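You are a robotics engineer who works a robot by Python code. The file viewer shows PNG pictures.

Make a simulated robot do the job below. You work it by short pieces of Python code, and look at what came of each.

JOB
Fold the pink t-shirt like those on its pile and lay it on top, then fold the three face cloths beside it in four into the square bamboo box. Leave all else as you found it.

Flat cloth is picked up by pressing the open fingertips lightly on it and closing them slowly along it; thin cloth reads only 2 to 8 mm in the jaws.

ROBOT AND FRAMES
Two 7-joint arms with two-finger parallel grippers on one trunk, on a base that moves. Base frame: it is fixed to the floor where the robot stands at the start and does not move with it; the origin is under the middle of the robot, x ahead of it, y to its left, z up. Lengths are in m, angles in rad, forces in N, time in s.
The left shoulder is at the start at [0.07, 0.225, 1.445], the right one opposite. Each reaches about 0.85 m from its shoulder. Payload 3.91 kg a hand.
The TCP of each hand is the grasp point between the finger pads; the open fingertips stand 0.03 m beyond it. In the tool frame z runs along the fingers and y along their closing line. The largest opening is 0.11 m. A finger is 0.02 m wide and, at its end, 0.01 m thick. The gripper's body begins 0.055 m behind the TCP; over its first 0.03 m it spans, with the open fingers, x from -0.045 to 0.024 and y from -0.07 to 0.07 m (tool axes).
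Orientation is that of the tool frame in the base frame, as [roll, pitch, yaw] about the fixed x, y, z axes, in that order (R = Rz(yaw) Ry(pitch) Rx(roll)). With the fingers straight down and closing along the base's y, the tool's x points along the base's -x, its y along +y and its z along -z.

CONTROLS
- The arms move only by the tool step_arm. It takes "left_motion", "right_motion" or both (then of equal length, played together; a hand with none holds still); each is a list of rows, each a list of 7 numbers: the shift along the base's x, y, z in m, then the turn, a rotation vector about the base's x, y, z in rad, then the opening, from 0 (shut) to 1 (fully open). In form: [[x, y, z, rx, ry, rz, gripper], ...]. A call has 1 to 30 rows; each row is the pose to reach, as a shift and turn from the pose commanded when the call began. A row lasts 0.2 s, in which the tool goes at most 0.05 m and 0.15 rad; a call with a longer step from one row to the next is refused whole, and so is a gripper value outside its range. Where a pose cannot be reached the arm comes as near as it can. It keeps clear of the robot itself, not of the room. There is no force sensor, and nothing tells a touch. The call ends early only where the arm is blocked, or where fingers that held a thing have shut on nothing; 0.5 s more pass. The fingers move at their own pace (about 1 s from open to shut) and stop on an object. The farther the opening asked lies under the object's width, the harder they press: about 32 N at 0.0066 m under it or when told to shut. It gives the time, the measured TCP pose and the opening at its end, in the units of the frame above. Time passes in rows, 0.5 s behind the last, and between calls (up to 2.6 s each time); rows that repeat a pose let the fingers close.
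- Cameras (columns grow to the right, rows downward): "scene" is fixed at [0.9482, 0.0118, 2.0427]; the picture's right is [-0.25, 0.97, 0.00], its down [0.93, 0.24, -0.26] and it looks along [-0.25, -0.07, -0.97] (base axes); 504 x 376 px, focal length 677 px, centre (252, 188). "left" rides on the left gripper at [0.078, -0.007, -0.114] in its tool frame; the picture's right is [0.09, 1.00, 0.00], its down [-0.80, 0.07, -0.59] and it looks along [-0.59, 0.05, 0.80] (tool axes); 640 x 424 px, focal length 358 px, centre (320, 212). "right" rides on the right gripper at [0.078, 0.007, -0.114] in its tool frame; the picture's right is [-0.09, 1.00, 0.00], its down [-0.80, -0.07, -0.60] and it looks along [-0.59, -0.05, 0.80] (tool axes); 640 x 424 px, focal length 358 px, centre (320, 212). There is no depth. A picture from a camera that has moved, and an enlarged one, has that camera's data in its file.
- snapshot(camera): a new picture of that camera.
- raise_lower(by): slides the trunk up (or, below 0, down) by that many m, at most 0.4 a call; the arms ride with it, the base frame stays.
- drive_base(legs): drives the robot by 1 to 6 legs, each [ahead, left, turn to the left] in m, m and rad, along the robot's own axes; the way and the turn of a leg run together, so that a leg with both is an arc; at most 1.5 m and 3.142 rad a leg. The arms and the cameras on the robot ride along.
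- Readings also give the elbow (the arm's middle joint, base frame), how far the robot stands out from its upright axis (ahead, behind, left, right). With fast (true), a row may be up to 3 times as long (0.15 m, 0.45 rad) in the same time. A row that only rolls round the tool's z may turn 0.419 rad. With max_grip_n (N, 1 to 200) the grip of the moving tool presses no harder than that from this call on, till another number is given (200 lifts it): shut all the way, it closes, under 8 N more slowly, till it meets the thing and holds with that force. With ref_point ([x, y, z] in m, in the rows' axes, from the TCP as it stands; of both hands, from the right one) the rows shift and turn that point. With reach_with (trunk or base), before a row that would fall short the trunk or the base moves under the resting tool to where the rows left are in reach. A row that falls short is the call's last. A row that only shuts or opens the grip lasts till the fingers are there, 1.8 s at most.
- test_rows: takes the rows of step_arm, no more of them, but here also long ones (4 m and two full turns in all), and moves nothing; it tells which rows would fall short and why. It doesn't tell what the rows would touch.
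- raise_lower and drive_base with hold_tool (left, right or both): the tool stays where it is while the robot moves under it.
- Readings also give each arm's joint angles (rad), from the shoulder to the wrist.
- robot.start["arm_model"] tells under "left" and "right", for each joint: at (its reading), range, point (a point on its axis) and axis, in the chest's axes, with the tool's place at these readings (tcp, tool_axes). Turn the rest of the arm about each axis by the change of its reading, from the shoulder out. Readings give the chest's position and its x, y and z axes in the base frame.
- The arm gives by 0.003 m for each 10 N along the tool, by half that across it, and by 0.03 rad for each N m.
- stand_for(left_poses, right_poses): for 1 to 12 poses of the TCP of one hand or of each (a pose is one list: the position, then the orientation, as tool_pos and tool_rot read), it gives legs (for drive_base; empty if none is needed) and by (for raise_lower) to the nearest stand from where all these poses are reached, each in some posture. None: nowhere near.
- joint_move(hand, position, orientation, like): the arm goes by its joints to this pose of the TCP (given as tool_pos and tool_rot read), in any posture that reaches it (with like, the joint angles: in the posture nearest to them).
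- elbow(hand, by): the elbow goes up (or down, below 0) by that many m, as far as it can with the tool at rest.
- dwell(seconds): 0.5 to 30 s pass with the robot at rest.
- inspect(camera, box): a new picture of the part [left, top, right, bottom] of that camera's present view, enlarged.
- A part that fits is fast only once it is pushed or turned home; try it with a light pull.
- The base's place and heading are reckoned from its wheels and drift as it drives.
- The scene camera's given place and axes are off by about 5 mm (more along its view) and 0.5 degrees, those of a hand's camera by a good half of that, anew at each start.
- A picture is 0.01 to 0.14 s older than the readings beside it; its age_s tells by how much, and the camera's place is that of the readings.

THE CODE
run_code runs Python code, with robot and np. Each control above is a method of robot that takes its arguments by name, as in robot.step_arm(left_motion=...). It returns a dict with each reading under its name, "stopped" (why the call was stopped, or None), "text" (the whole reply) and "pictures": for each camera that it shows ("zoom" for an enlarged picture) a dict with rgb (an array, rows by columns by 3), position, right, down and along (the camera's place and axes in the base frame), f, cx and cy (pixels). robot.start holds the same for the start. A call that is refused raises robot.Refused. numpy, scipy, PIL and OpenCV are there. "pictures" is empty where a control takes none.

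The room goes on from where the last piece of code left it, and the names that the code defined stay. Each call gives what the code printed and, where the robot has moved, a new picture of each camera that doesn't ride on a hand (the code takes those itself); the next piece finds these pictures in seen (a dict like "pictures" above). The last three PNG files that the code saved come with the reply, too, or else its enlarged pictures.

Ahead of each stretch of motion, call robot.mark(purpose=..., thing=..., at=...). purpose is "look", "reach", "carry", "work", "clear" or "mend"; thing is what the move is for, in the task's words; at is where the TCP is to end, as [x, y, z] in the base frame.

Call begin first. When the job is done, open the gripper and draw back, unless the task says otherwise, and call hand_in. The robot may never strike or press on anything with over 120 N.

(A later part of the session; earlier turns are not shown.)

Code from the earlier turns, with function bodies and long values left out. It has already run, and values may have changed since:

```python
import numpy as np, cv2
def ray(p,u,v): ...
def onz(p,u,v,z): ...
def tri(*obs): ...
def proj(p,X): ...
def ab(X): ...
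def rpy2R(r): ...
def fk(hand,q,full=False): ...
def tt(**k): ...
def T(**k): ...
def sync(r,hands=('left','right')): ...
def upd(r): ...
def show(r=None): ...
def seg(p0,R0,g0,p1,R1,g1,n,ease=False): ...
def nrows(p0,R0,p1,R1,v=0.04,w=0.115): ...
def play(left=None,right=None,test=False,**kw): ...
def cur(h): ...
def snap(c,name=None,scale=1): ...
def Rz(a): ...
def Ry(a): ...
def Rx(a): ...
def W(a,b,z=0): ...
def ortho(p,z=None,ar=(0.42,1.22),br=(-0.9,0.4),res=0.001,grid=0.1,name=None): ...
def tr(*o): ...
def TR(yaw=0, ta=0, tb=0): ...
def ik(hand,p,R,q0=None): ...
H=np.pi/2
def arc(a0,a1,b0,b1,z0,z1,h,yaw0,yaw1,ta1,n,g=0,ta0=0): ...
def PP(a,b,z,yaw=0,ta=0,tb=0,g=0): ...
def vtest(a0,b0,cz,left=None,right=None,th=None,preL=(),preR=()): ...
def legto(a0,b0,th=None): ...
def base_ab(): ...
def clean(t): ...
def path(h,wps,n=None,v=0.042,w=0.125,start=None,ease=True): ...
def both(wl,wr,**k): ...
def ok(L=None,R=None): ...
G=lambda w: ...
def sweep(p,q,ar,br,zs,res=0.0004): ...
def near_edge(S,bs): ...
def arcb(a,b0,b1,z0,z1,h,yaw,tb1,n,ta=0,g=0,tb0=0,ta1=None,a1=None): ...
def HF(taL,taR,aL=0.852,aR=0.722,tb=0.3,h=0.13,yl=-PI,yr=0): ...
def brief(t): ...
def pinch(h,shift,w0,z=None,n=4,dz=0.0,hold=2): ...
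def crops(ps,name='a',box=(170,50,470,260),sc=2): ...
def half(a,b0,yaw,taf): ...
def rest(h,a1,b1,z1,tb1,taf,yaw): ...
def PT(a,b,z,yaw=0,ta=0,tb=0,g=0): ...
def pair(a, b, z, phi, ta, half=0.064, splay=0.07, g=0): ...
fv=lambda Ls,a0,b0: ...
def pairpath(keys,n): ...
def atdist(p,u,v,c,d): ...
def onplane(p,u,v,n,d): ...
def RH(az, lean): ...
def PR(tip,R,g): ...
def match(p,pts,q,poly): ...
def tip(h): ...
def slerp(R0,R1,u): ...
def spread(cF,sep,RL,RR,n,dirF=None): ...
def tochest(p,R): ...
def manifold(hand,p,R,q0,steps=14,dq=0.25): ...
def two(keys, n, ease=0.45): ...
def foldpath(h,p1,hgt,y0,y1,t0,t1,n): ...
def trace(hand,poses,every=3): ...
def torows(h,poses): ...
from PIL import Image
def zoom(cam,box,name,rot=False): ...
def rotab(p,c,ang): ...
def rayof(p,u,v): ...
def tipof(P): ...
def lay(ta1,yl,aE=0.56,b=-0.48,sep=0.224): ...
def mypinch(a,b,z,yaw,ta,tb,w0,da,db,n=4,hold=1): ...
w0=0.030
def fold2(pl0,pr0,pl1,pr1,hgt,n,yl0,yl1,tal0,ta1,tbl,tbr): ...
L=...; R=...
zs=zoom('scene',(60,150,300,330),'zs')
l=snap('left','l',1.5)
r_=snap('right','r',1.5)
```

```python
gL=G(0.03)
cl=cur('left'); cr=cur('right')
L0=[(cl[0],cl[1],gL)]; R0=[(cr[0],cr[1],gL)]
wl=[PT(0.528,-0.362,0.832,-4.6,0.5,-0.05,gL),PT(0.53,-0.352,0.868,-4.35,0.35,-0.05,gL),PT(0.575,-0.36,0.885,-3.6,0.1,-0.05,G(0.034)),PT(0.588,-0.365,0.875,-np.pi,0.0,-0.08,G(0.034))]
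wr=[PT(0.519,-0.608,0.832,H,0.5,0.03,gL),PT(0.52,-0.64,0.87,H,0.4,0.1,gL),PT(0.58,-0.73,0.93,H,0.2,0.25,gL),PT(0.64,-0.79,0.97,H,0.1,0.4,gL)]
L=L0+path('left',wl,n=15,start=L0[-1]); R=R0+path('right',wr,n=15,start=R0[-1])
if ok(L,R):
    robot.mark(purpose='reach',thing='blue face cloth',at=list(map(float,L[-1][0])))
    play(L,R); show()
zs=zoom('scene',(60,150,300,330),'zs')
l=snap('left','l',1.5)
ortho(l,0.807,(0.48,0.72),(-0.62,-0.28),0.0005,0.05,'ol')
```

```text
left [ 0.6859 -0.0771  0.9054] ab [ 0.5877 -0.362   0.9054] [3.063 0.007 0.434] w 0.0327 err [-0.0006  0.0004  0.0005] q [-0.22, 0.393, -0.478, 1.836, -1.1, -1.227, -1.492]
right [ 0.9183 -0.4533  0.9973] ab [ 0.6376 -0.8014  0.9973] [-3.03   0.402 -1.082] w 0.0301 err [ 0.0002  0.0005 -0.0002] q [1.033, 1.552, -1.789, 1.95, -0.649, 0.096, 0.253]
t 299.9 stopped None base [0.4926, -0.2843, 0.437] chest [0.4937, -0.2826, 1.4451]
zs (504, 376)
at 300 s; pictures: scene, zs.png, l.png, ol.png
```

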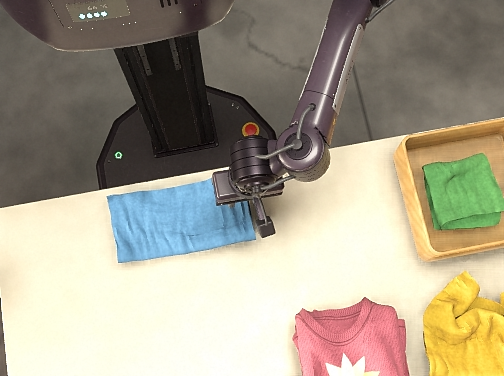

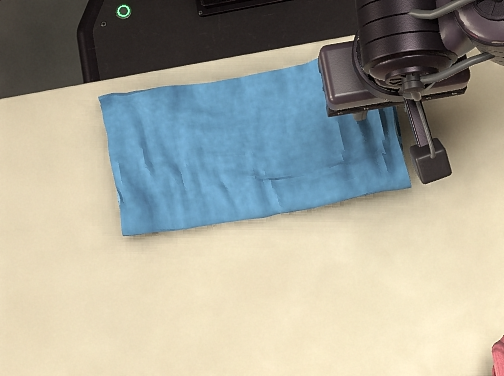

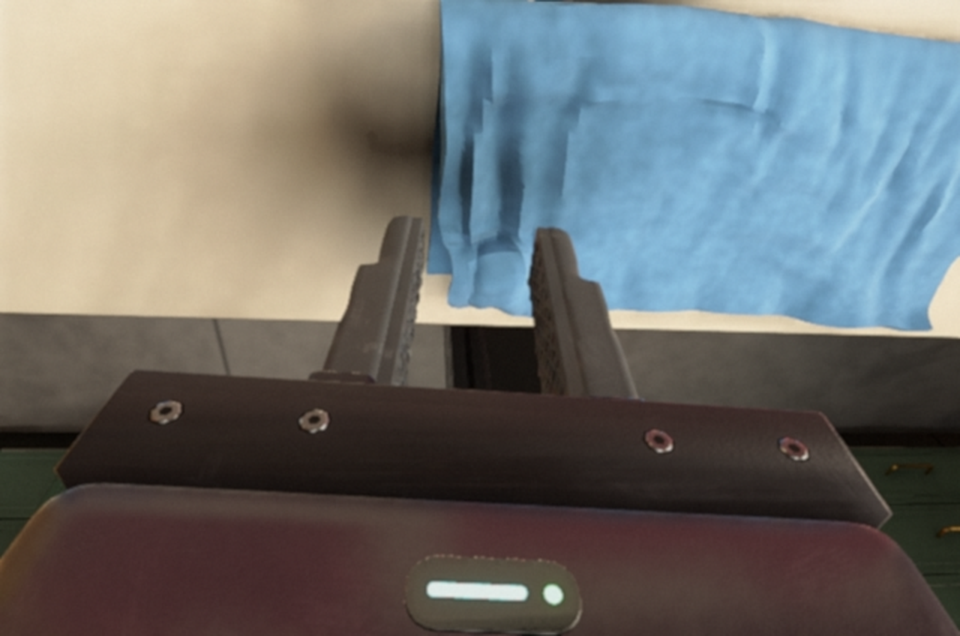

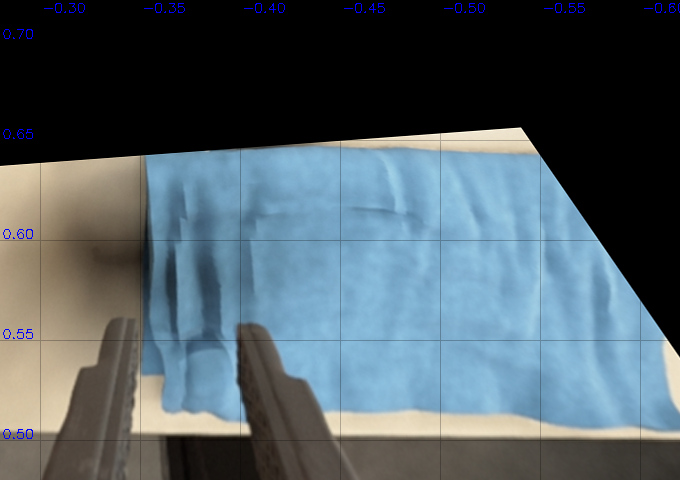

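```python
w0=0.034
L=path('left',[PT(0.582,-0.364,0.83,-np.pi,0,-0.03,G(w0)),PT(0.581,-0.364,0.8025,-np.pi,0,0,G(w0))],n=5)
L+=mypinch(0.581,-0.364,0.8025,-np.pi,0,0,w0,0,-0.013,hold=2)
def fold1(p0,p1,hgt,n,yaw,tb0,tb1,ta=0):
    L=[]
    for i in range(1,n+1):
        s_=i/n; ph=np.pi*s_
        f=0.8*(1-np.cos(ph))/2+0.2*s_
        up=hgt*np.sin(ph)**0.85 if i<n else 0
        p=np.array(p0)+(np.array(p1)-p0)*f
        L.append(PT(p[0],p[1],p[2]+up,yaw,ta,tb0+(tb1-tb0)*s_,0))
    return L
for tb1 in (0.5,0.4,0.3):
    F=fold1((0.581,-0.377,0.8025),(0.580,-0.598,0.826),0.10,18,-np.pi,0,tb1)
    print(tb1,brief(play(L+F,None,test=True)))
robot.mark(purpose='reach',thing='blue face cloth',at=list(map(float,L[-1][0])))
play(L,None); show()
zl=zoom('left',(200,40,440,220),'zl')
```

```text
0.5 L:24, 25, 26, 27, 28, 29 the arm would meet the 0.007
0.4 L:25, 26, 27, 28, 29 the arm would meet the 0.009
0.3 L:26, 27, 28, 29 the arm would meet the 0.017
left [ 0.6869 -0.0937  0.835 ] ab [ 0.5815 -0.3774  0.835 ] [3.14 0.   0.44] w 0.0084 err [ 0.0006 -0.0002  0.0025] q [-0.063, 0.456, -0.834, 1.609, -0.639, -1.141, -1.646]
right [ 0.9183 -0.4531  0.9974] ab [ 0.6377 -0.8012  0.9974] [-3.032  0.401 -1.082] w 0.0301 err [ 0.0002  0.0007 -0.0001] q [1.033, 1.55, -1.787, 1.95, -0.649, 0.096, 0.255]
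t 303.1 stopped None base [0.4926, -0.2843, 0.437] chest [0.4934, -0.283, 1.4454]
zl (640, 424)
at 303 s; pictures: scene, zl.png
```

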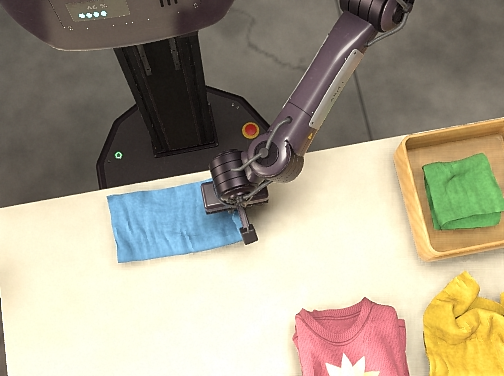

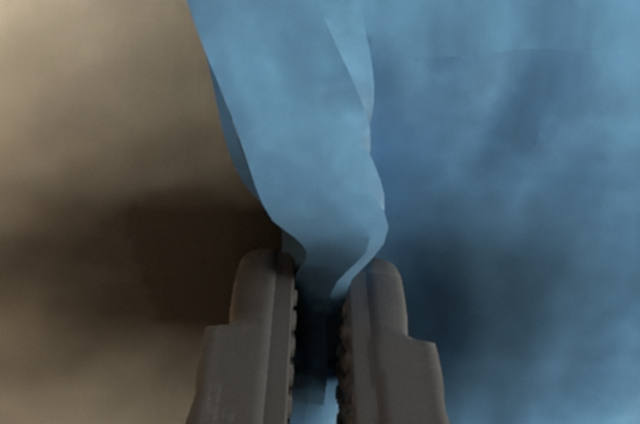

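```python
def fold1(p0,p1,hgt,n,yaw,tb0,tb1,ta1=0):
    L=[]
    for i in range(1,n+1):
        s_=i/n; ph=np.pi*s_
        f=0.8*(1-np.cos(ph))/2+0.2*s_
        up=hgt*np.sin(ph)**0.85 if i<n else 0
        p=np.array(p0)+(np.array(p1)-p0)*f
        L.append(PT(p[0],p[1],p[2]+up,yaw,ta1*s_,tb0+(tb1-tb0)*s_,0))
    return L
F=fold1((0.581,-0.377,0.8025),(0.580,-0.598,0.826),0.10,18,-np.pi,0,0.3)
print(play(F,None,test=True)['text'][:900])
for tb1,ta1 in [(0.2,0),(0.1,0),(0.0,0),(0.3,-0.15),(0.2,-0.15),(0.3,-0.3)]:
    F=fold1((0.581,-0.377,0.8025),(0.580,-0.598,0.826),0.10,18,-np.pi,0,tb1,ta1)
    print(tb1,ta1,brief(play(F,None,test=True)))
```

```text
Traceback (most recent call last):
  File "code137", line 11, in <module>
    print(play(F,None,test=True)['text'][:900])
          ~~~~~~~~~~~~~~~~~~~~~~^^^^^^^^
TypeError: string indices must be integers, not 'str'
at 303 s; pictures: scene
```

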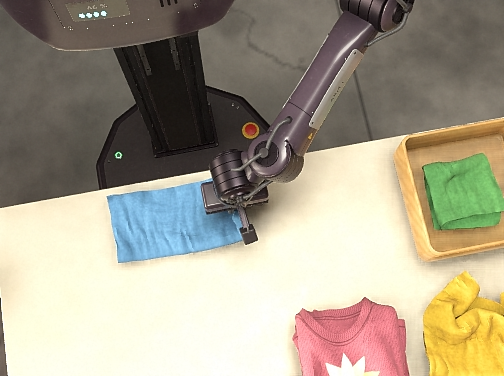

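```python
print(play(F,None,test=True)[:900])
for tb1,ta1 in [(0.2,0),(0.1,0),(0.0,0),(0.3,-0.15),(0.2,-0.15),(0.3,-0.3)]:
    F=fold1((0.581,-0.377,0.8025),(0.580,-0.598,0.826),0.10,18,-np.pi,0,tb1,ta1)
    print(tb1,ta1,brief(play(F,None,test=True)))
```

```text
left hand would fall short: row 15, 16, 17, 18 (row 15: the arm would meet the robot's body; short by 0.017 m and 0.017 rad; the last pose is in reach with the trunk moved by -0.7 m; with reach_with the robot looks for a place from which the rows are in reach)
0.2 0 L:15, 16, 17, 18 the arm would meet the 0.009
0.1 0 L:17, 18 the arm would meet the 0.015
0.0 0 OK
0.3 -0.15 L:14, 15, 16, 17, 18 the arm would meet the 0.017
0.2 -0.15 L:15, 16, 17, 18 the arm would meet the 0.017
0.3 -0.3 L:13, 14, 15, 16, 17, 18 the arm would meet the 0.009
at 303 s; pictures: scene
```

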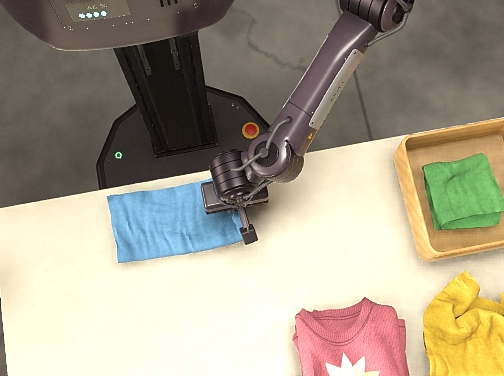

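```python
for tb1,ta1 in [(0.1,0.15),(0.2,0.15),(0.2,0.3),(0.3,0.3),(0.05,0.1)]:
    F=fold1((0.581,-0.377,0.8025),(0.580,-0.598,0.826),0.10,18,-np.pi,0,tb1,ta1)
    print(tb1,ta1,brief(play(F,None,test=True)))
for tb1,ta1,be in [(0,0,-0.612),(0,0.1,-0.62),(-0.1,0,-0.62),(0.05,0.15,-0.62)]:
    F=fold1((0.581,-0.377,0.8025),(0.580,-0.598,0.826),0.10,18,-np.pi,0,tb1,ta1)
    X=path('left',[PT(0.58,be,0.835,-np.pi,ta1,tb1,G(0.03)),PT(0.58,be,0.87,-np.pi,ta1,tb1-0.1,G(0.03))],n=4,start=F[-1])
    print(tb1,ta1,be,brief(play(F+X,None,test=True)))
```

```text
0.1 0.15 OK
0.2 0.15 L:17, 18 the arm would meet the 0.019
0.2 0.3 L:17, 18 the arm would meet the 0.009
0.3 0.3 L:16, 17, 18 the arm would meet the 0.016
0.05 0.1 OK
0 0 -0.612 L:19 the arm would meet the 0.004
0 0.1 -0.62 OK
-0.1 0 -0.62 OK
0.05 0.15 -0.62 OK
at 303 s; pictures: scene
```

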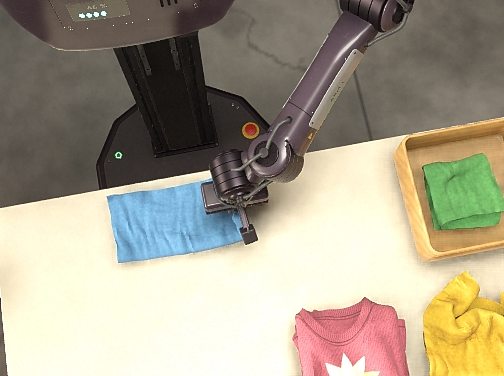

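```python
F=fold1((0.581,-0.377,0.8025),(0.582,-0.598,0.826),0.102,18,-np.pi,0,0.06,0.15)
if ok(F,None):
    robot.mark(purpose='work',thing='blue face cloth',at=list(map(float,F[-1][0])))
    play(F,None); show()
zs=zoom('scene',(60,150,240,300),'zs')
l=snap('left','l',1.5)
r_=snap('right','r',1.5)
```

```text
left [ 0.7781 -0.2966  0.8564] ab [ 0.5776 -0.5999  0.8564] [-3.08  -0.145  0.44 ] w 0.0083 err [ 0.0001 -0.      0.0008] q [0.304, -0.075, -1.381, 1.173, -0.499, -1.3, -1.283]
right [ 0.9185 -0.4531  0.9974] ab [ 0.6379 -0.8013  0.9974] [-3.03   0.401 -1.082] w 0.0301 err [ 0.0004  0.0007 -0.0001] q [1.033, 1.552, -1.787, 1.955, -0.649, 0.091, 0.257]
t 307.2 stopped None base [0.4926, -0.2843, 0.437] chest [0.4949, -0.2841, 1.4454]
zs (504, 376)
at 307 s; pictures: scene, zs.png, l.png, r.png
```

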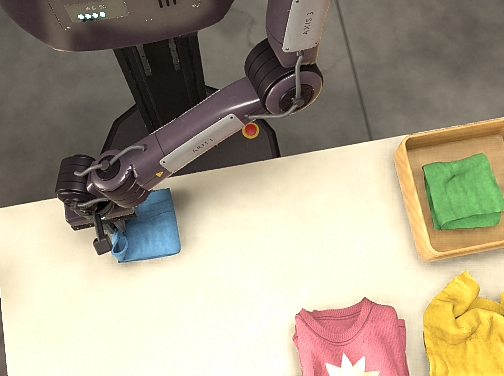

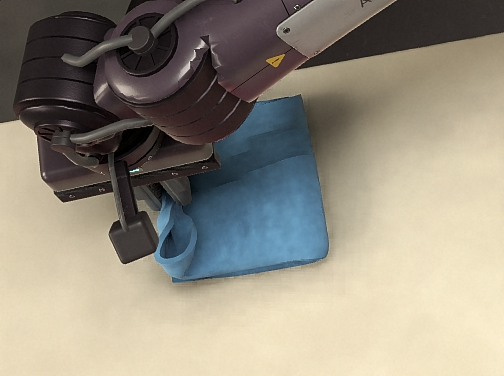

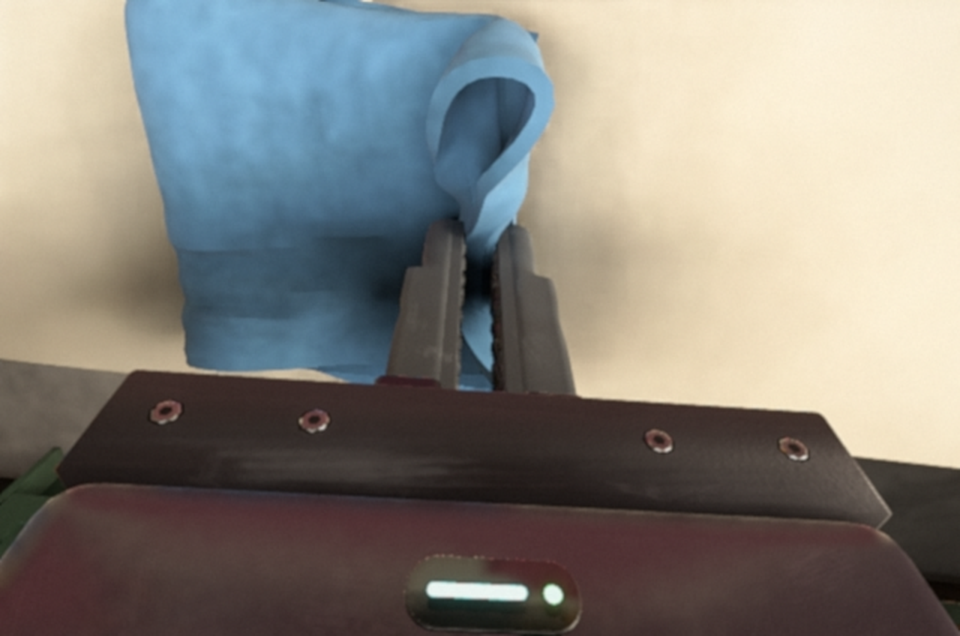

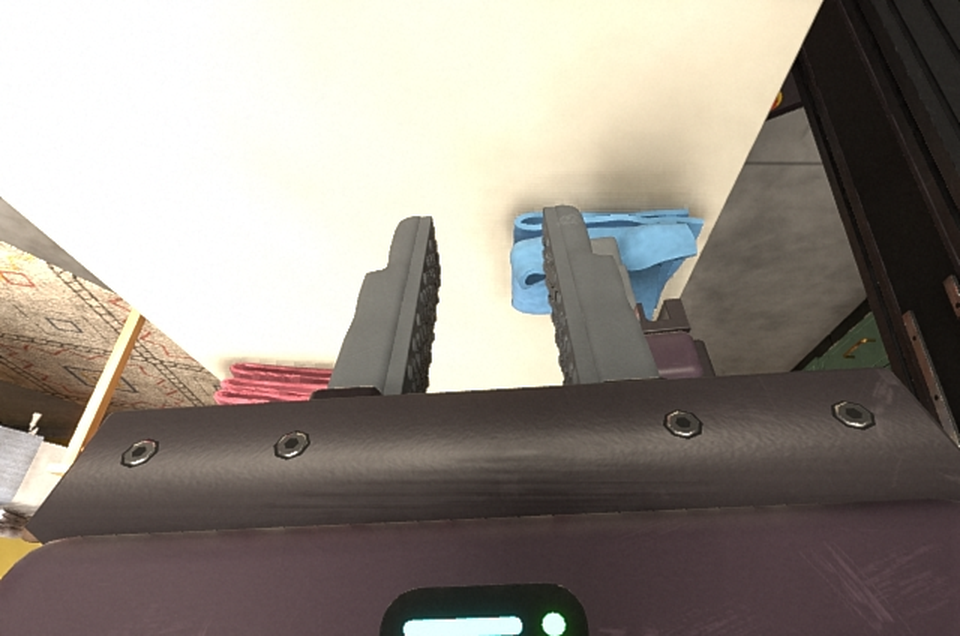

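```python
for uv,z in [((328,250),0.815),((302,98),0.812),((172,282),0.806),((250,275),0.806)]: print(uv,ab(onz(zs,*uv,z))+[0.014,-0.012,0])
for uv,z in [((128,10),0.815),((172,240),0.815),((187,362),0.812),((538,35),0.806)]: print(uv,ab(onz(l,uv[0]/1.5,uv[1]/1.5,z)))
zr=zoom('right',(325,115,485,225),'zr')
```

```text
(328, 250) [ 0.6407 -0.495   0.815 ]
(302, 98) [ 0.5224 -0.4965  0.812 ]
(172, 282) [ 0.6415 -0.6118  0.806 ]
(250, 275) [ 0.6468 -0.5549  0.806 ]
(128, 10) [ 0.6343 -0.4951  0.815 ]
(172, 240) [ 0.5673 -0.4955  0.815 ]
(187, 362) [ 0.5162 -0.4907  0.812 ]
(538, 35) [ 0.639  -0.6087  0.806 ]
zr (640, 424)
at 307 s; pictures: zr.png
```

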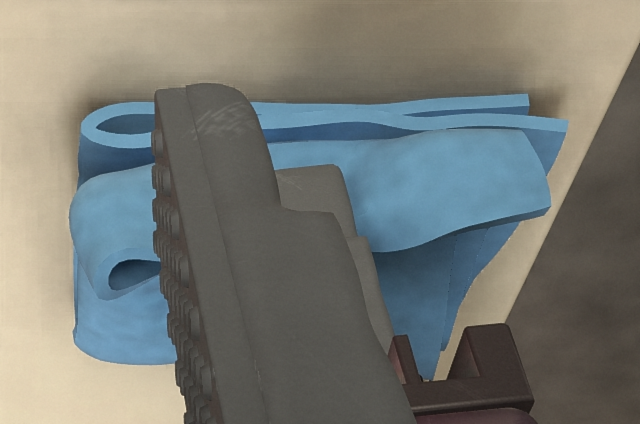

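```python
Y=-np.pi
L=path('left',[PT(0.582,-0.585,0.827,Y,0.15,0.12,0)],n=2)
L+=[PT(0.582,-0.585,0.827,Y,0.15,0.12,G(0.032))]
X=path('left',[PT(0.582,-0.603,0.831,Y,0.15,0.07,G(0.032)),PT(0.582,-0.624,0.846,Y,0.13,-0.02,G(0.034)),PT(0.582,-0.615,0.882,Y,0.1,-0.06,G(0.04)),PT(0.582,-0.55,0.893,Y,0.03,-0.08,G(0.046)),PT(0.582,-0.505,0.878,Y,0.0,-0.1,G(0.046))],n=12,start=L[-1])
for x in X: print(tipof(x))
if ok(L+X,None):
    robot.mark(purpose='clear',thing='blue face cloth',at=list(map(float,X[-1][0])))
    play(L+X,None); show()
zs=zoom('scene',(60,150,240,300),'zs')
l=snap('left','l',1.5)
zr=zoom('right',(325,115,485,225),'zr')
```

```text
[ 0.582  -0.5992  0.8298]
[ 0.582  -0.6125  0.835 ]
[ 0.5821 -0.6233  0.8437]
[ 0.5818 -0.6225  0.8601]
[ 0.582  -0.6167  0.8798]
[ 0.582  -0.6059  0.886 ]
[ 0.5821 -0.5867  0.8901]
[ 0.5821 -0.5651  0.8924]
[ 0.582  -0.5465  0.8929]
[ 0.5821 -0.5309  0.8898]
[ 0.5821 -0.5169  0.8842]
[ 0.582 -0.505  0.878]
left [ 0.74   -0.206   0.9076] ab [ 0.5817 -0.5017  0.9076] [3.046 0.009 0.44 ] w 0.0462 err [-0.0004  0.0002 -0.0003] q [-0.031, 0.178, -0.824, 1.649, -0.867, -1.353, -1.443]
right [ 0.9183 -0.4528  0.9975] ab [ 0.6379 -0.8009  0.9975] [-3.032  0.401 -1.082] w 0.0301 err [0.0002 0.001  0.    ] q [1.033, 1.552, -1.787, 1.951, -0.649, 0.094, 0.255]
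t 315.6 stopped None base [0.4926, -0.2843, 0.437] chest [0.4941, -0.2831, 1.4454]
zs (504, 376)
zr (640, 424)
at 316 s; pictures: scene, zs.png, l.png, zr.png
```

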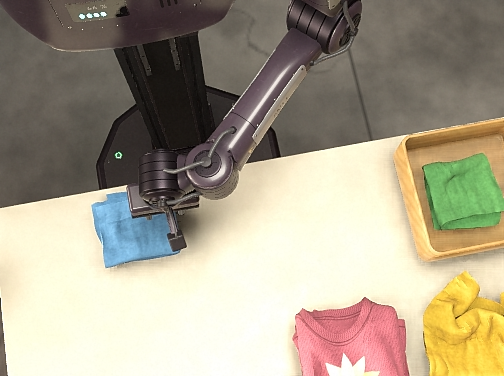

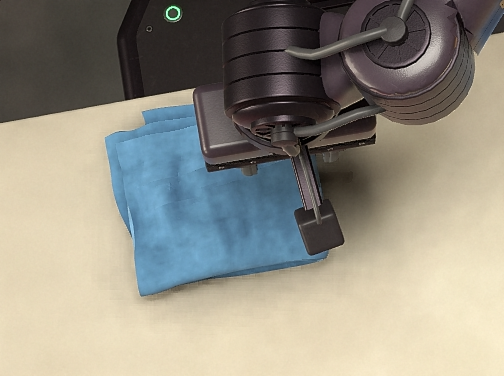

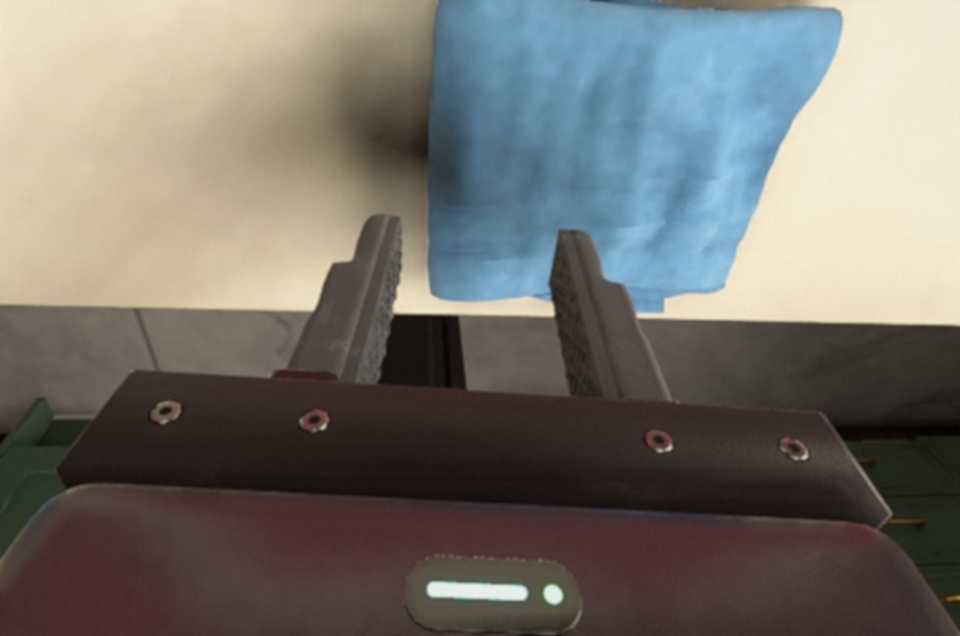

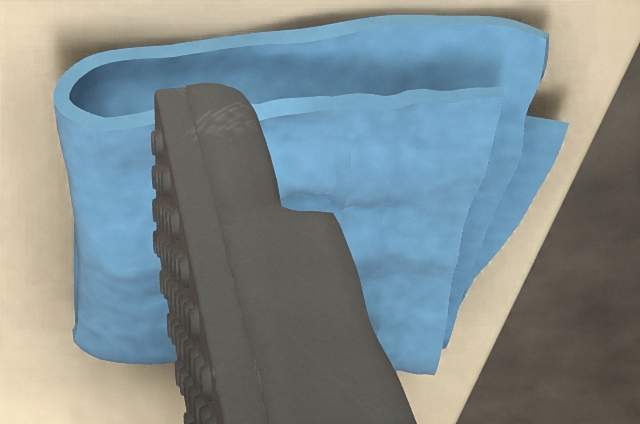

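```python
print('top far corner'); tr((l,841/1.5,12/1.5),(zr,56,100)); 
print('top near corner (3rd layer)'); tr((l,724/1.5,288/1.5),(zr,547,35))
print('2nd layer corner'); tr((l,664/1.5,312/1.5),(zr,568,124))
print('fold near'); tr((l,435/1.5,297/1.5),(zr,432,372))
for uv in [(429,150),(432,80),(429,230),(438,5)]: print(uv,ab(onz(l,uv[0]/1.5,uv[1]/1.5,0.815)))
for uv,z in [((140,295),0.82),((105,137),0.812),((143,110),0.808),((118,140),0.82),((328,255),0.812)]: print(uv,ab(onz(zs,*uv,z))+[0.014,-0.012,0])
```

```text
top far corner
[ 0.6448 -0.6319  0.8196] [0.0003 0.0003]
top near corner (3rd layer)
[ 0.519  -0.6426  0.8064] [0.001 0.001]
2nd layer corner
[ 0.5062 -0.6127  0.8106] [0.0011 0.0011]
fold near
[ 0.5209 -0.4952  0.8215] [0.0009 0.0009]
(429, 150) [ 0.5865 -0.4908  0.815 ]
(432, 80) [ 0.612  -0.4912  0.815 ]
(429, 230) [ 0.552  -0.4919  0.815 ]
(438, 5) [ 0.6355 -0.4924  0.815 ]
(140, 295) [ 0.6493 -0.6335  0.82  ]
(105, 137) [ 0.5254 -0.6456  0.812 ]
(143, 110) [ 0.5087 -0.6158  0.808 ]
(118, 140) [ 0.5317 -0.6349  0.82  ]
(328, 255) [ 0.6437 -0.4958  0.812 ]
at 316 s; pictures: none, as the robot has not moved
```

```python
zb=zoom('scene',(385,110,504,270),'zb')
w0=0.046
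L=path('left',[PT(0.581,-0.507,0.84,Y,0,-0.17,G(w0)),PT(0.581,-0.509,0.8055,Y,0,-0.2,G(w0))],n=5)
L+=mypinch(0.581,-0.509,0.8055,Y,0,-0.2,w0,0,-0.017,n=5,hold=2)
ca,cb=0.637,0.045
C=path('left',[PT(0.583,-0.515,0.87,Y,0,-0.15,0),PT(0.60,-0.44,0.99,Y,0.02,-0.05,0),PT(0.625,-0.2,1.04,Y,0.05,0.03,0),PT(ca,cb+0.03,1.035,Y,0.05,0.08,0)],start=L[-1],v=0.04)
D=path('left',[PT(ca,cb+0.06,0.975,Y,0.04,0.1,0),PT(ca,cb+0.053,0.94,Y,0.03,0.12,0),PT(ca,cb+0.023,0.905,Y,0.02,0.17,0),PT(ca,cb-0.007,0.87,Y,0,0.22,0),PT(ca,cb-0.031,0.848,Y,0,0.25,0)],start=C[-1],v=0.025)
print(len(L),len(C),len(D))
print(brief(play(L+C[::2],None,test=True)) )
try: print(brief(play([L[-1]]+C[1::2]+D[::2]+[D[-1]],None,test=True)))
except Exception as e: print(e)
```

```text
zb (504, 376)
12 19 10
OK
OK
at 316 s; pictures: scene, zb.png
```

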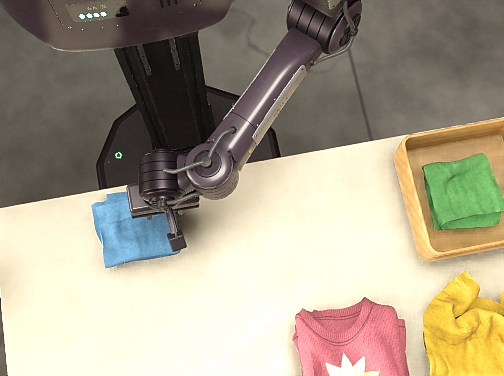

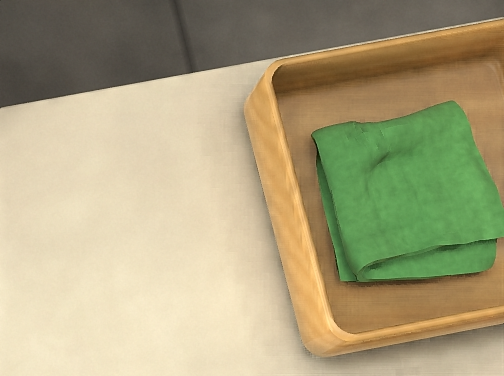

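```python
for uv,z in [((311,132),0.825),((455,101),0.825),((341,281),0.812),((493,268),0.815),((360,270),0.83)]: print(uv,ab(onz(zb,*uv,z))+[0.014,-0.012,0])
robot.mark(purpose='reach',thing='blue face cloth',at=list(map(float,L[-1][0])))
play(L,None); show()
l=snap('left','l',1.5)
zr=zoom('right',(325,115,485,225),'zr')
```

```text
(311, 132) [ 0.5686 -0.0231  0.825 ]
(455, 101) [0.5645 0.0973 0.825 ]
(341, 281) [ 0.6889 -0.0261  0.812 ]
(493, 268) [0.7011 0.0934 0.815 ]
(360, 270) [ 0.6859 -0.0149  0.83  ]
left [ 0.7478 -0.2219  0.8384] ab [ 0.582  -0.5194  0.8384] [2.939 0.    0.438] w 0.0092 err [0.0006 0.001  0.0035] q [0.096, 0.229, -1.044, 1.426, -0.579, -1.014, -1.541]
right [ 0.918  -0.4527  0.9975] ab [ 0.6376 -0.8007  0.9975] [-3.03   0.401 -1.082] w 0.0301 err [-0.0001  0.0011  0.    ] q [1.035, 1.552, -1.787, 1.951, -0.651, 0.094, 0.255]
t 318.0 stopped None base [0.4926, -0.2842, 0.437] chest [0.4932, -0.2827, 1.445]
zr (640, 424)
at 318 s; pictures: scene, l.png, zr.png
```

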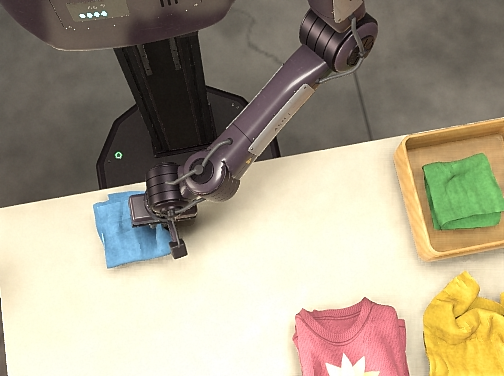

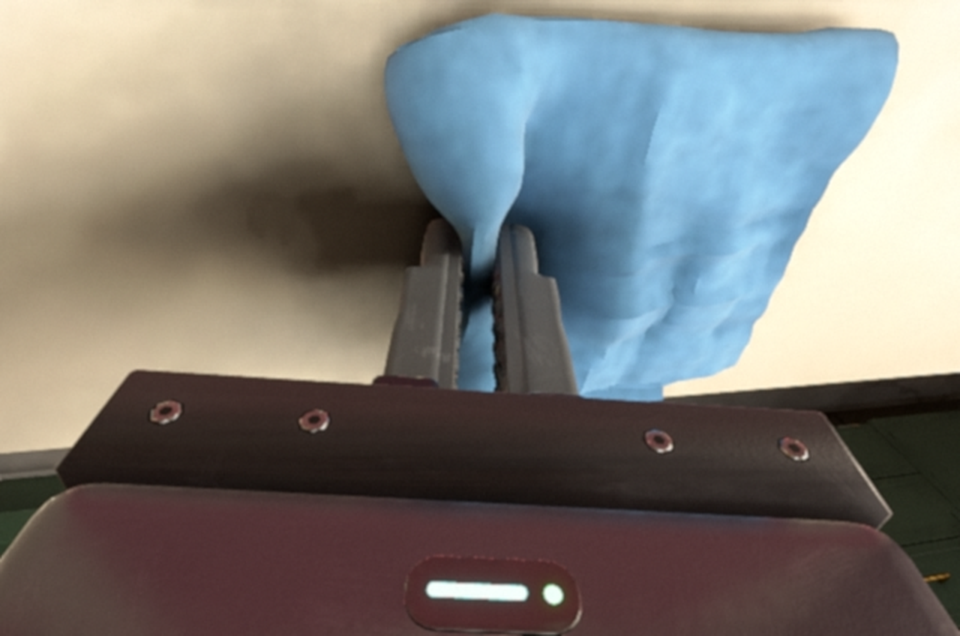

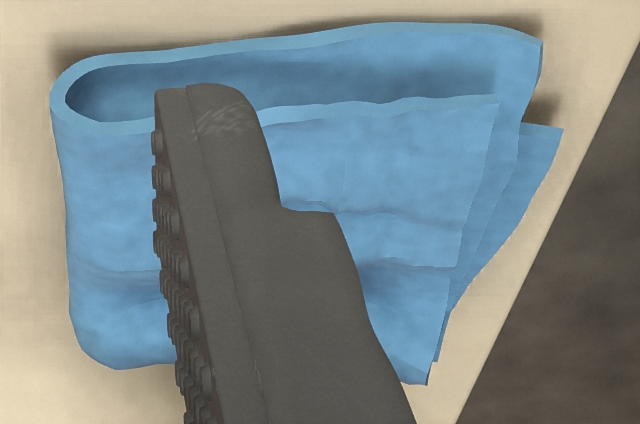

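```python
ca,cb=0.635,0.041
C=path('left',[PT(0.583,-0.522,0.87,Y,0,-0.15,0),PT(0.60,-0.46,0.985,Y,0.02,-0.05,0),PT(0.62,-0.2,1.045,Y,0.04,0.03,0),PT(ca,cb+0.035,1.03,Y,0.03,0.06,0)],v=0.036)
print(len(C))
if ok(C,None):
    robot.mark(purpose='carry',thing='blue face cloth',at=list(map(float,C[-1][0])))
    play(C,None); show()
l=snap('left','l',1.5)
zb=zoom('scene',(364,110,504,270),'zb')
r_=snap('right','r',1.5)
```

```text
22
left [0.5413 0.3367 1.0601] ab [0.6332 0.074  1.0601] [-3.081 -0.028  0.438] w 0.0089 err [-0.0008 -0.0006  0.0002] q [1.51, 1.745, -1.92, 1.777, -1.138, -0.133, -1.557]
right [ 0.9178 -0.4516  0.9979] ab [ 0.6379 -0.7996  0.9979] [-3.032  0.4   -1.082] w 0.0301 err [-0.0003  0.0022  0.0004] q [1.037, 1.557, -1.785, 1.955, -0.654, 0.096, 0.255]
t 324.9 stopped None base [0.4926, -0.2843, 0.437] chest [0.4929, -0.2801, 1.4432]
zb (504, 376)
at 327 s; pictures: scene, l.png, zb.png, r.png
```

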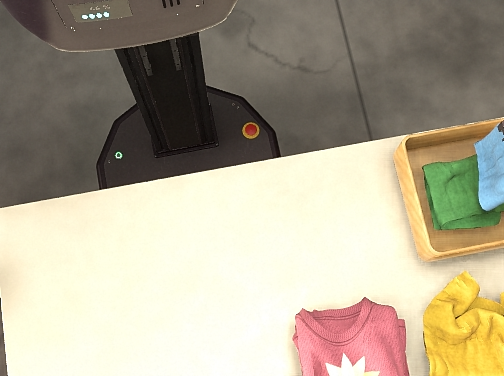

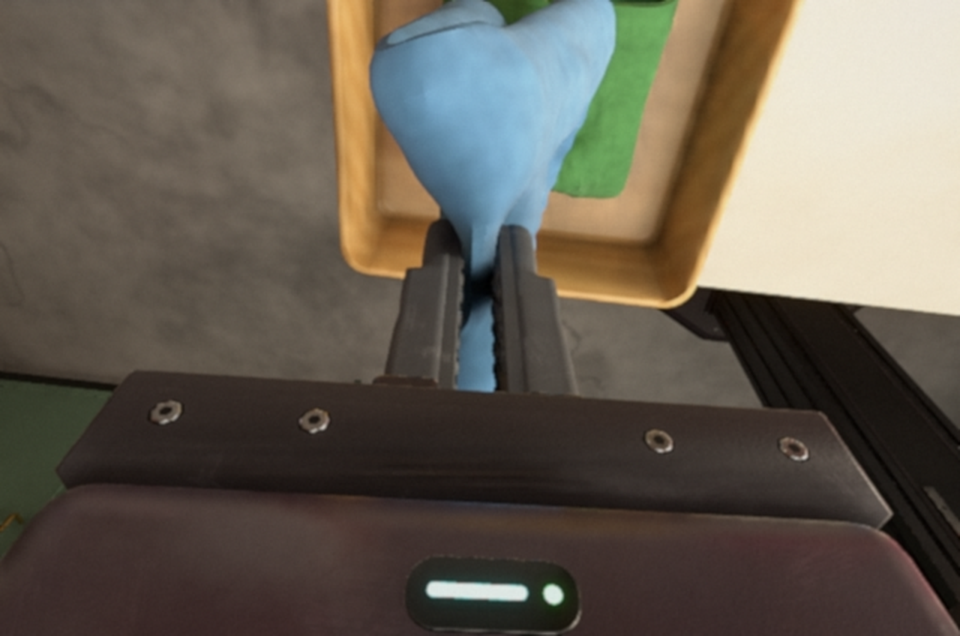

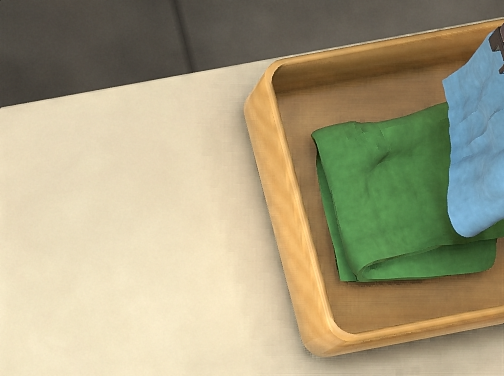

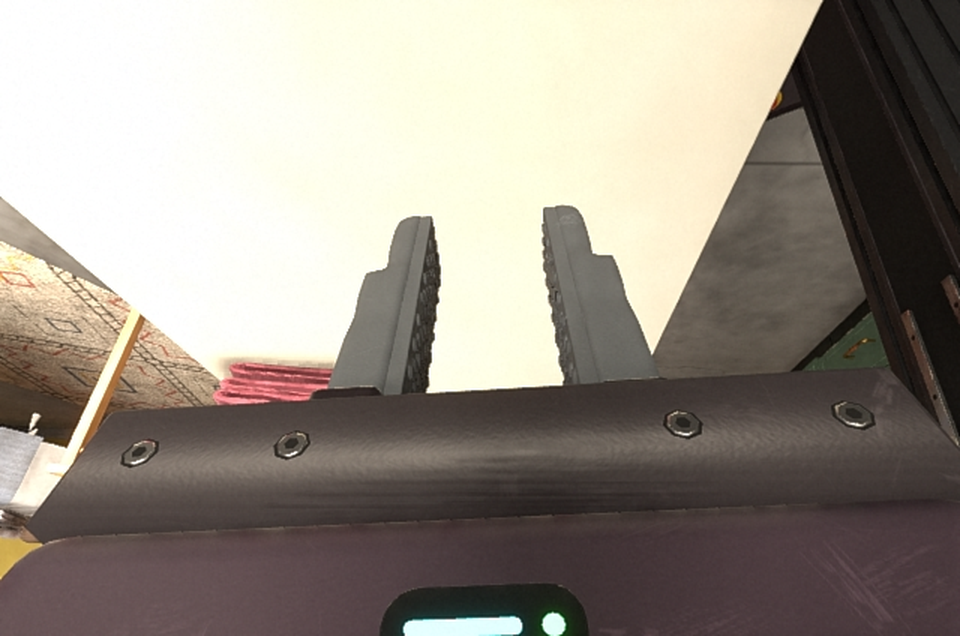

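```python
for z in (0.90,0.915,0.93,0.95):
    print(z,'l far corner',ab(onz(l,610/1.5,8/1.5,z)),'scene far',ab(onz(zb,455,225,z))+[0.014,-0.012,0],'scene near',ab(onz(zb,443,80,z))+[0.014,-0.012,0], 'l short',ab(onz(l,490/1.5,8/1.5,z)))
for uv,z in [((345,262),0.88),((690,298),0.88),((655,243),0.808),((383,215),0.808),((620,195),0.825),((675,5),0.825)]: print(uv,ab(onz(l,uv[0]/1.5,uv[1]/1.5,z)))
```

```text
0.9 l far corner [0.6901 0.0299 0.9   ] scene far [0.6768 0.0402 0.9   ] scene near [0.5659 0.0619 0.9   ] l short [0.6852 0.0829 0.9   ]
0.915 l far corner [0.6911 0.0323 0.915 ] scene far [0.6794 0.0344 0.915 ] scene near [0.57   0.0558 0.915 ] l short [0.6865 0.0824 0.915 ]
0.93 l far corner [0.6921 0.0346 0.93  ] scene far [0.6821 0.0286 0.93  ] scene near [0.574  0.0496 0.93  ] l short [0.6877 0.0818 0.93  ]
0.95 l far corner [0.6934 0.0377 0.95  ] scene far [0.6856 0.0208 0.95  ] scene near [0.5795 0.0415 0.95  ] l short [0.6894 0.0811 0.95  ]
(345, 262) [0.5351 0.1619 0.88  ]
(690, 298) [ 0.5355 -0.0591  0.88  ]
(655, 243) [ 0.5375 -0.0513  0.808 ]
(383, 215) [0.5368 0.1526 0.808 ]
(620, 195) [ 0.5777 -0.0129  0.825 ]
(675, 5) [ 0.69   -0.0171  0.825 ]
at 327 s; pictures: none, as the robot has not moved
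```

```python
ca=0.637
D=path('left',[PT(ca,0.108,0.99,Y,0.02,0.25,0),PT(ca,0.116,0.948,Y,0.01,0.36,0),PT(ca,0.088,0.928,Y,0,0.36,0),PT(ca,0.056,0.903,Y,0,0.34,0),PT(ca,0.028,0.873,Y,0,0.32,0),PT(ca,0.010,0.851,Y,0,0.3,0)],v=0.02)
for x in D: print(tipof(x))
if ok(D,None):
    robot.mark(purpose='carry',thing='blue face cloth',at=list(map(float,D[-1][0])))
    play(D,None); show()
l=snap('left','l',1.5)
zb=zoom('scene',(364,110,504,270),'zb')
```

```text
[0.6359 0.0887 1.0183]
[0.6367 0.1008 1.0039]
[0.637  0.1089 0.9869]
[0.6371 0.1135 0.9651]
[0.637  0.1156 0.9459]
[0.637  0.0966 0.933 ]
[0.637  0.077  0.9199]
[0.637  0.0595 0.9061]
[0.637  0.0443 0.8914]
[0.637  0.0311 0.8766]
[0.637  0.0196 0.863 ]
[0.637 0.01  0.851]
left [0.5752 0.2728 0.8798] ab [0.6366 0.0017 0.8798] [-2.838  0.005  0.443] w 0.0089 err [-0.0006  0.0004  0.0001] q [1.136, 1.15, -2.175, 1.56, -0.693, -0.443, -1.147]
right [ 0.918  -0.4521  0.9977] ab [ 0.6379 -0.8001  0.9977] [-3.032  0.401 -1.082] w 0.0301 err [-0.0001  0.0017  0.0002] q [1.035, 1.555, -1.787, 1.953, -0.651, 0.096, 0.253]
t 331.5 stopped None base [0.4926, -0.2843, 0.437] chest [0.4937, -0.2806, 1.4444]
zb (504, 376)
at 333 s; pictures: scene, l.png, zb.png
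```

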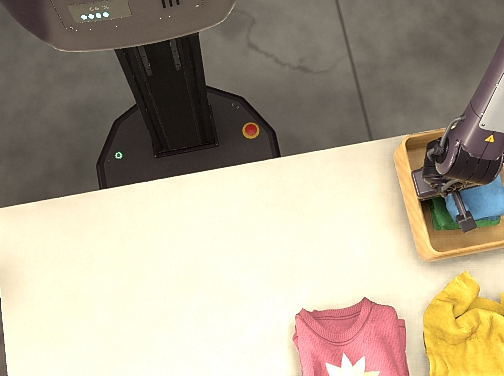

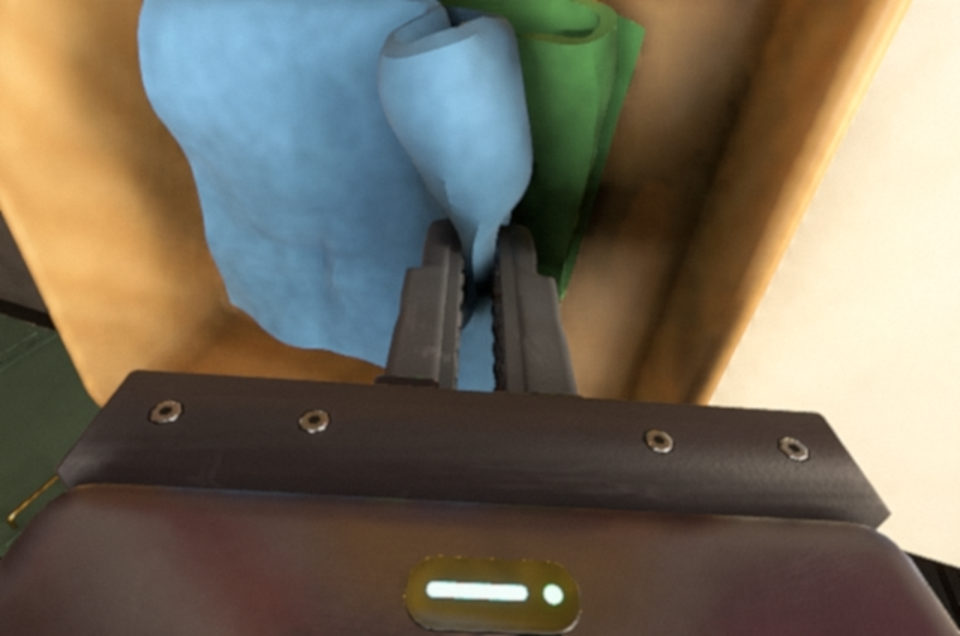

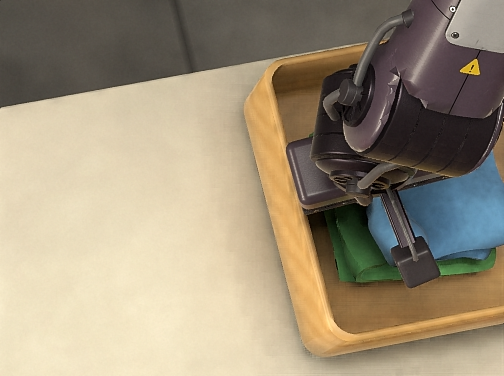

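```python
for uv,z in [((140,30),0.845),((190,160),0.84),((232,303),0.835),((300,345),0.84),((385,365),0.845),((642,27),0.812),((615,20),0.825)]: print(uv,ab(onz(l,uv[0]/1.5,uv[1]/1.5,z)))
zb=zoom('scene',(440,190,504,240),'zb')
zl=zoom('left',(40,0,360,260),'zl')
```

```text
(140, 30) [0.6786 0.1258 0.845 ]
(190, 160) [0.6365 0.1236 0.84  ]
(232, 303) [0.5699 0.1243 0.835 ]
(300, 345) [0.5617 0.0883 0.84  ]
(385, 365) [0.5694 0.0459 0.845 ]
(642, 27) [ 0.6946 -0.0204  0.812 ]
(615, 20) [ 0.6968 -0.0136  0.825 ]
zb (504, 376)
zl (640, 424)
at 334 s; pictures: zb.png, zl.png
```

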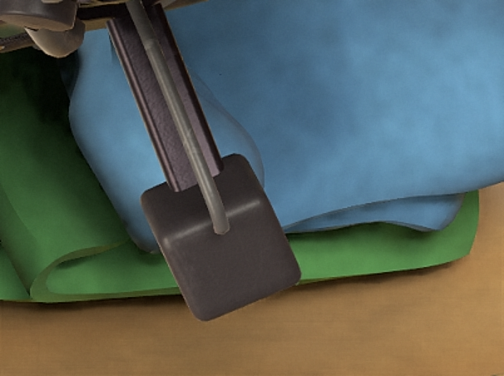

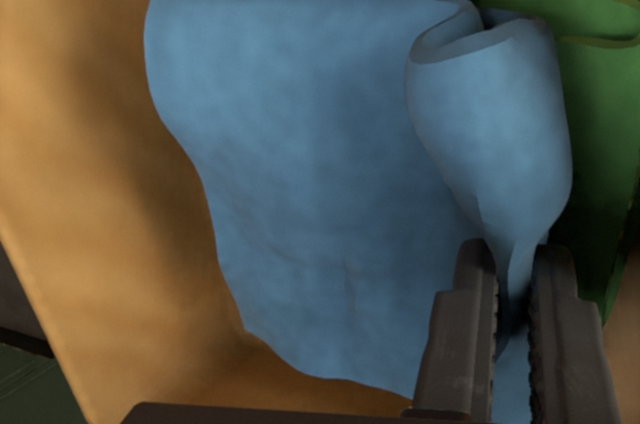

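```python
zb=zoom('scene',(470,205,504,232),'zb')
im=zb['rgb'].astype(float); im=np.clip((im/255)**0.7*255*1.1,0,255).astype('uint8')
Image.fromarray(im).resize((1008,752),Image.LANCZOS).save('zb2.png')
print(zb['f'],zb['cx'],zb['cy'])
```

```text
zb (504, 376)
9427.7 -3005.3 -236.7
at 334 s; pictures: zb.png, zb2.png
```

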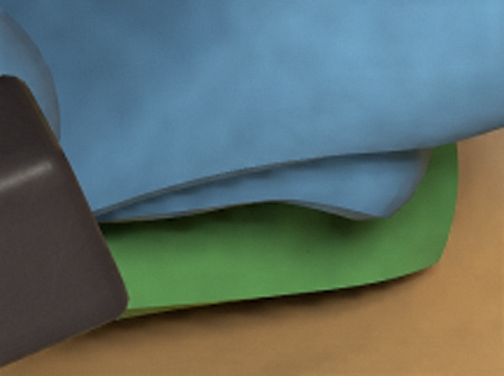

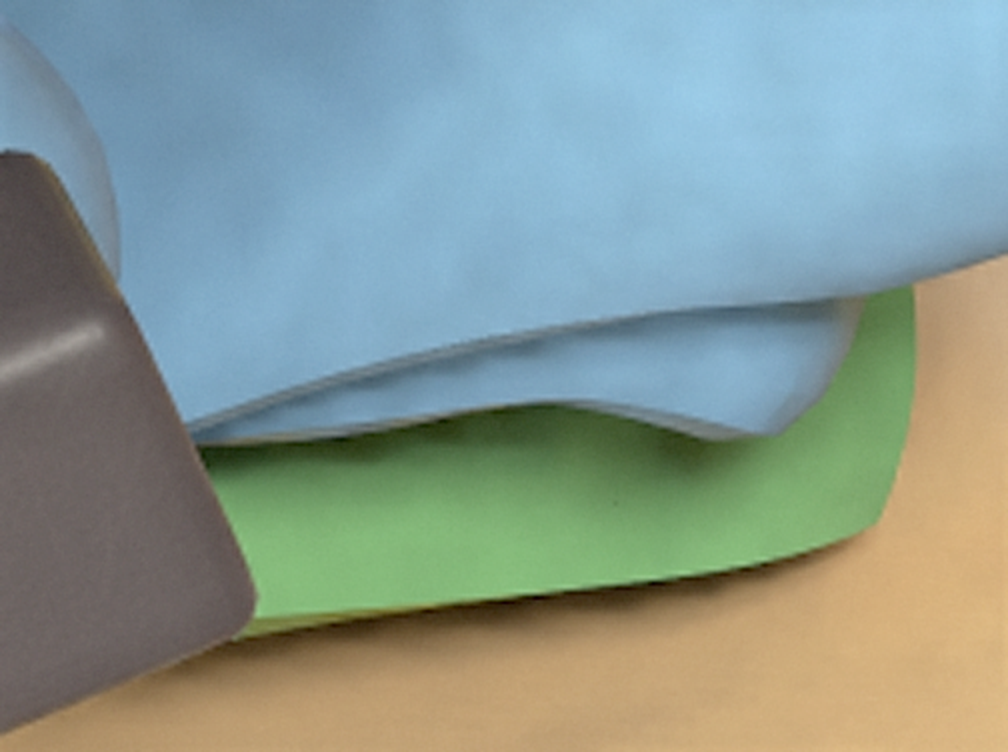

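```python
U=path('left',[PT(ca,0.03,0.92,Y,0,0.4,0),PT(ca,0.075,0.985,Y,0,0.55,0),PT(ca,0.112,0.985,Y,0,0.7,0)],v=0.025)
print(len(U),brief(play(U,None,test=True)))
if ok(U,None):
    robot.mark(purpose='mend',thing='blue face cloth',at=list(map(float,U[-1][0])))
    play(U,None); show()
l=snap('left','l',1.5)
zb=zoom('scene',(404,130,504,250),'zb')
```

```text
9 OK
left [0.5361 0.3556 1.0088] ab [0.6365 0.0933 1.0088] [-2.443  0.003  0.443] w 0.0087 err [-0.0007  0.0004  0.0009] q [1.386, 1.377, -2.15, 1.752, -1.129, -0.808, -1.091]
right [ 0.9177 -0.452   0.9979] ab [ 0.6377 -0.7999  0.9979] [-3.032  0.4   -1.082] w 0.0301 err [-0.0004  0.0018  0.0004] q [1.035, 1.555, -1.787, 1.953, -0.649, 0.096, 0.253]
t 336.3 stopped None base [0.4926, -0.2843, 0.437] chest [0.4934, -0.2804, 1.4447]
zb (504, 376)
at 337 s; pictures: scene, l.png, zb.png
```

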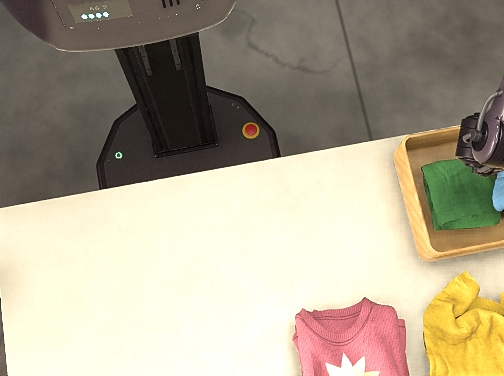

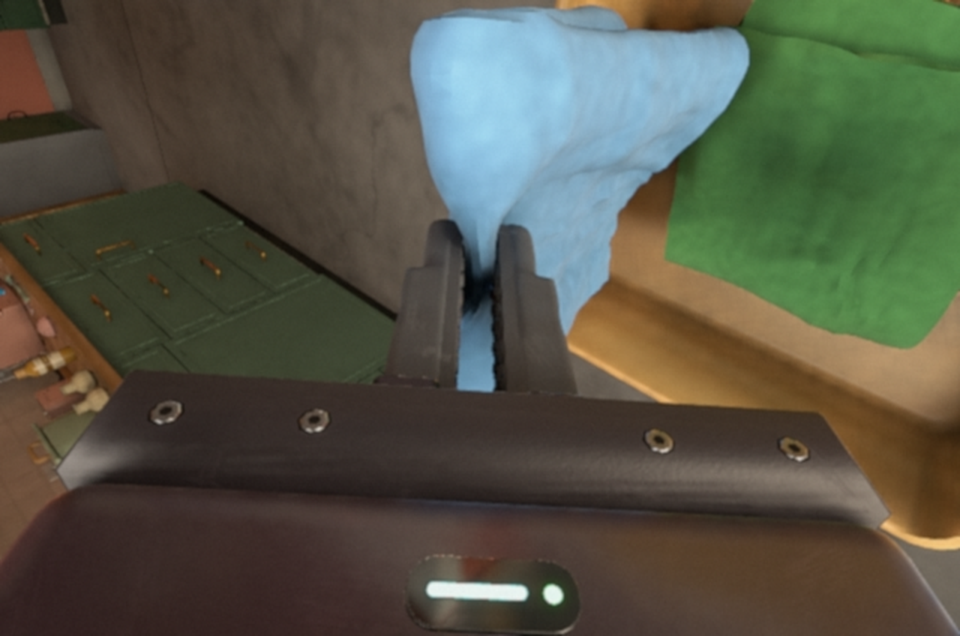

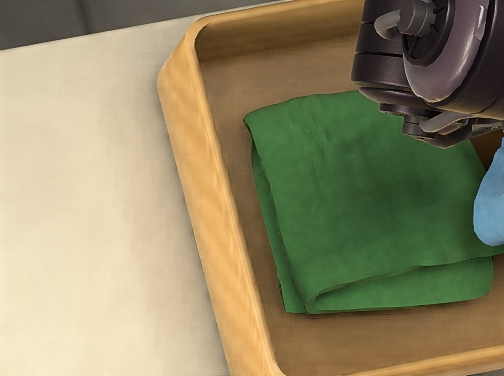

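```python
off=np.array([0.014,-0.012,0])
for z in (0.84,0.855,0.87,0.885,0.90):
    print(z,'l long far',ab(onz(l,748/1.5,52/1.5,z)),'scene',ab(onz(zb,474,212,z))+off,'| l near',ab(onz(l,608/1.5,275/1.5,z)),'mid',ab(onz(l,665/1.5,170/1.5,z)),'| short',ab(onz(l,625/1.5,22/1.5,z)))
print([ab(onz(l,u/1.5,v/1.5,0.825)) for u,v in [(667,258),(760,0),(905,345)]])
```

```text
0.84 l long far [0.6809 0.0953 0.84  ] scene [0.6554 0.0881 0.84  ] | l near [0.5564 0.1288 0.84  ] mid [0.6243 0.1144 0.84  ] | short [0.6829 0.153  0.84  ]
0.855 l long far [0.6829 0.0912 0.855 ] scene [0.6581 0.0819 0.855 ] | l near [0.5656 0.1227 0.855 ] mid [0.6295 0.1093 0.855 ] | short [0.6848 0.1455 0.855 ]
0.87 l long far [0.6849 0.0872 0.87  ] scene [0.6609 0.0758 0.87  ] | l near [0.5748 0.1167 0.87  ] mid [0.6348 0.1041 0.87  ] | short [0.6867 0.1381 0.87  ]
0.885 l long far [0.6869 0.0831 0.885 ] scene [0.6636 0.0696 0.885 ] | l near [0.584  0.1107 0.885 ] mid [0.6401 0.0989 0.885 ] | short [0.6886 0.1307 0.885 ]
0.9 l long far [0.6889 0.079  0.9   ] scene [0.6664 0.0635 0.9   ] | l near [0.5933 0.1047 0.9   ] mid [0.6454 0.0937 0.9   ] | short [0.6904 0.1233 0.9   ]
[array([0.5731, 0.1039, 0.825 ]), array([0.6983, 0.1019, 0.825 ]), array([ 0.5787, -0.0099,  0.825 ])]
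at 337 s; pictures: none, as the robot has not moved
```

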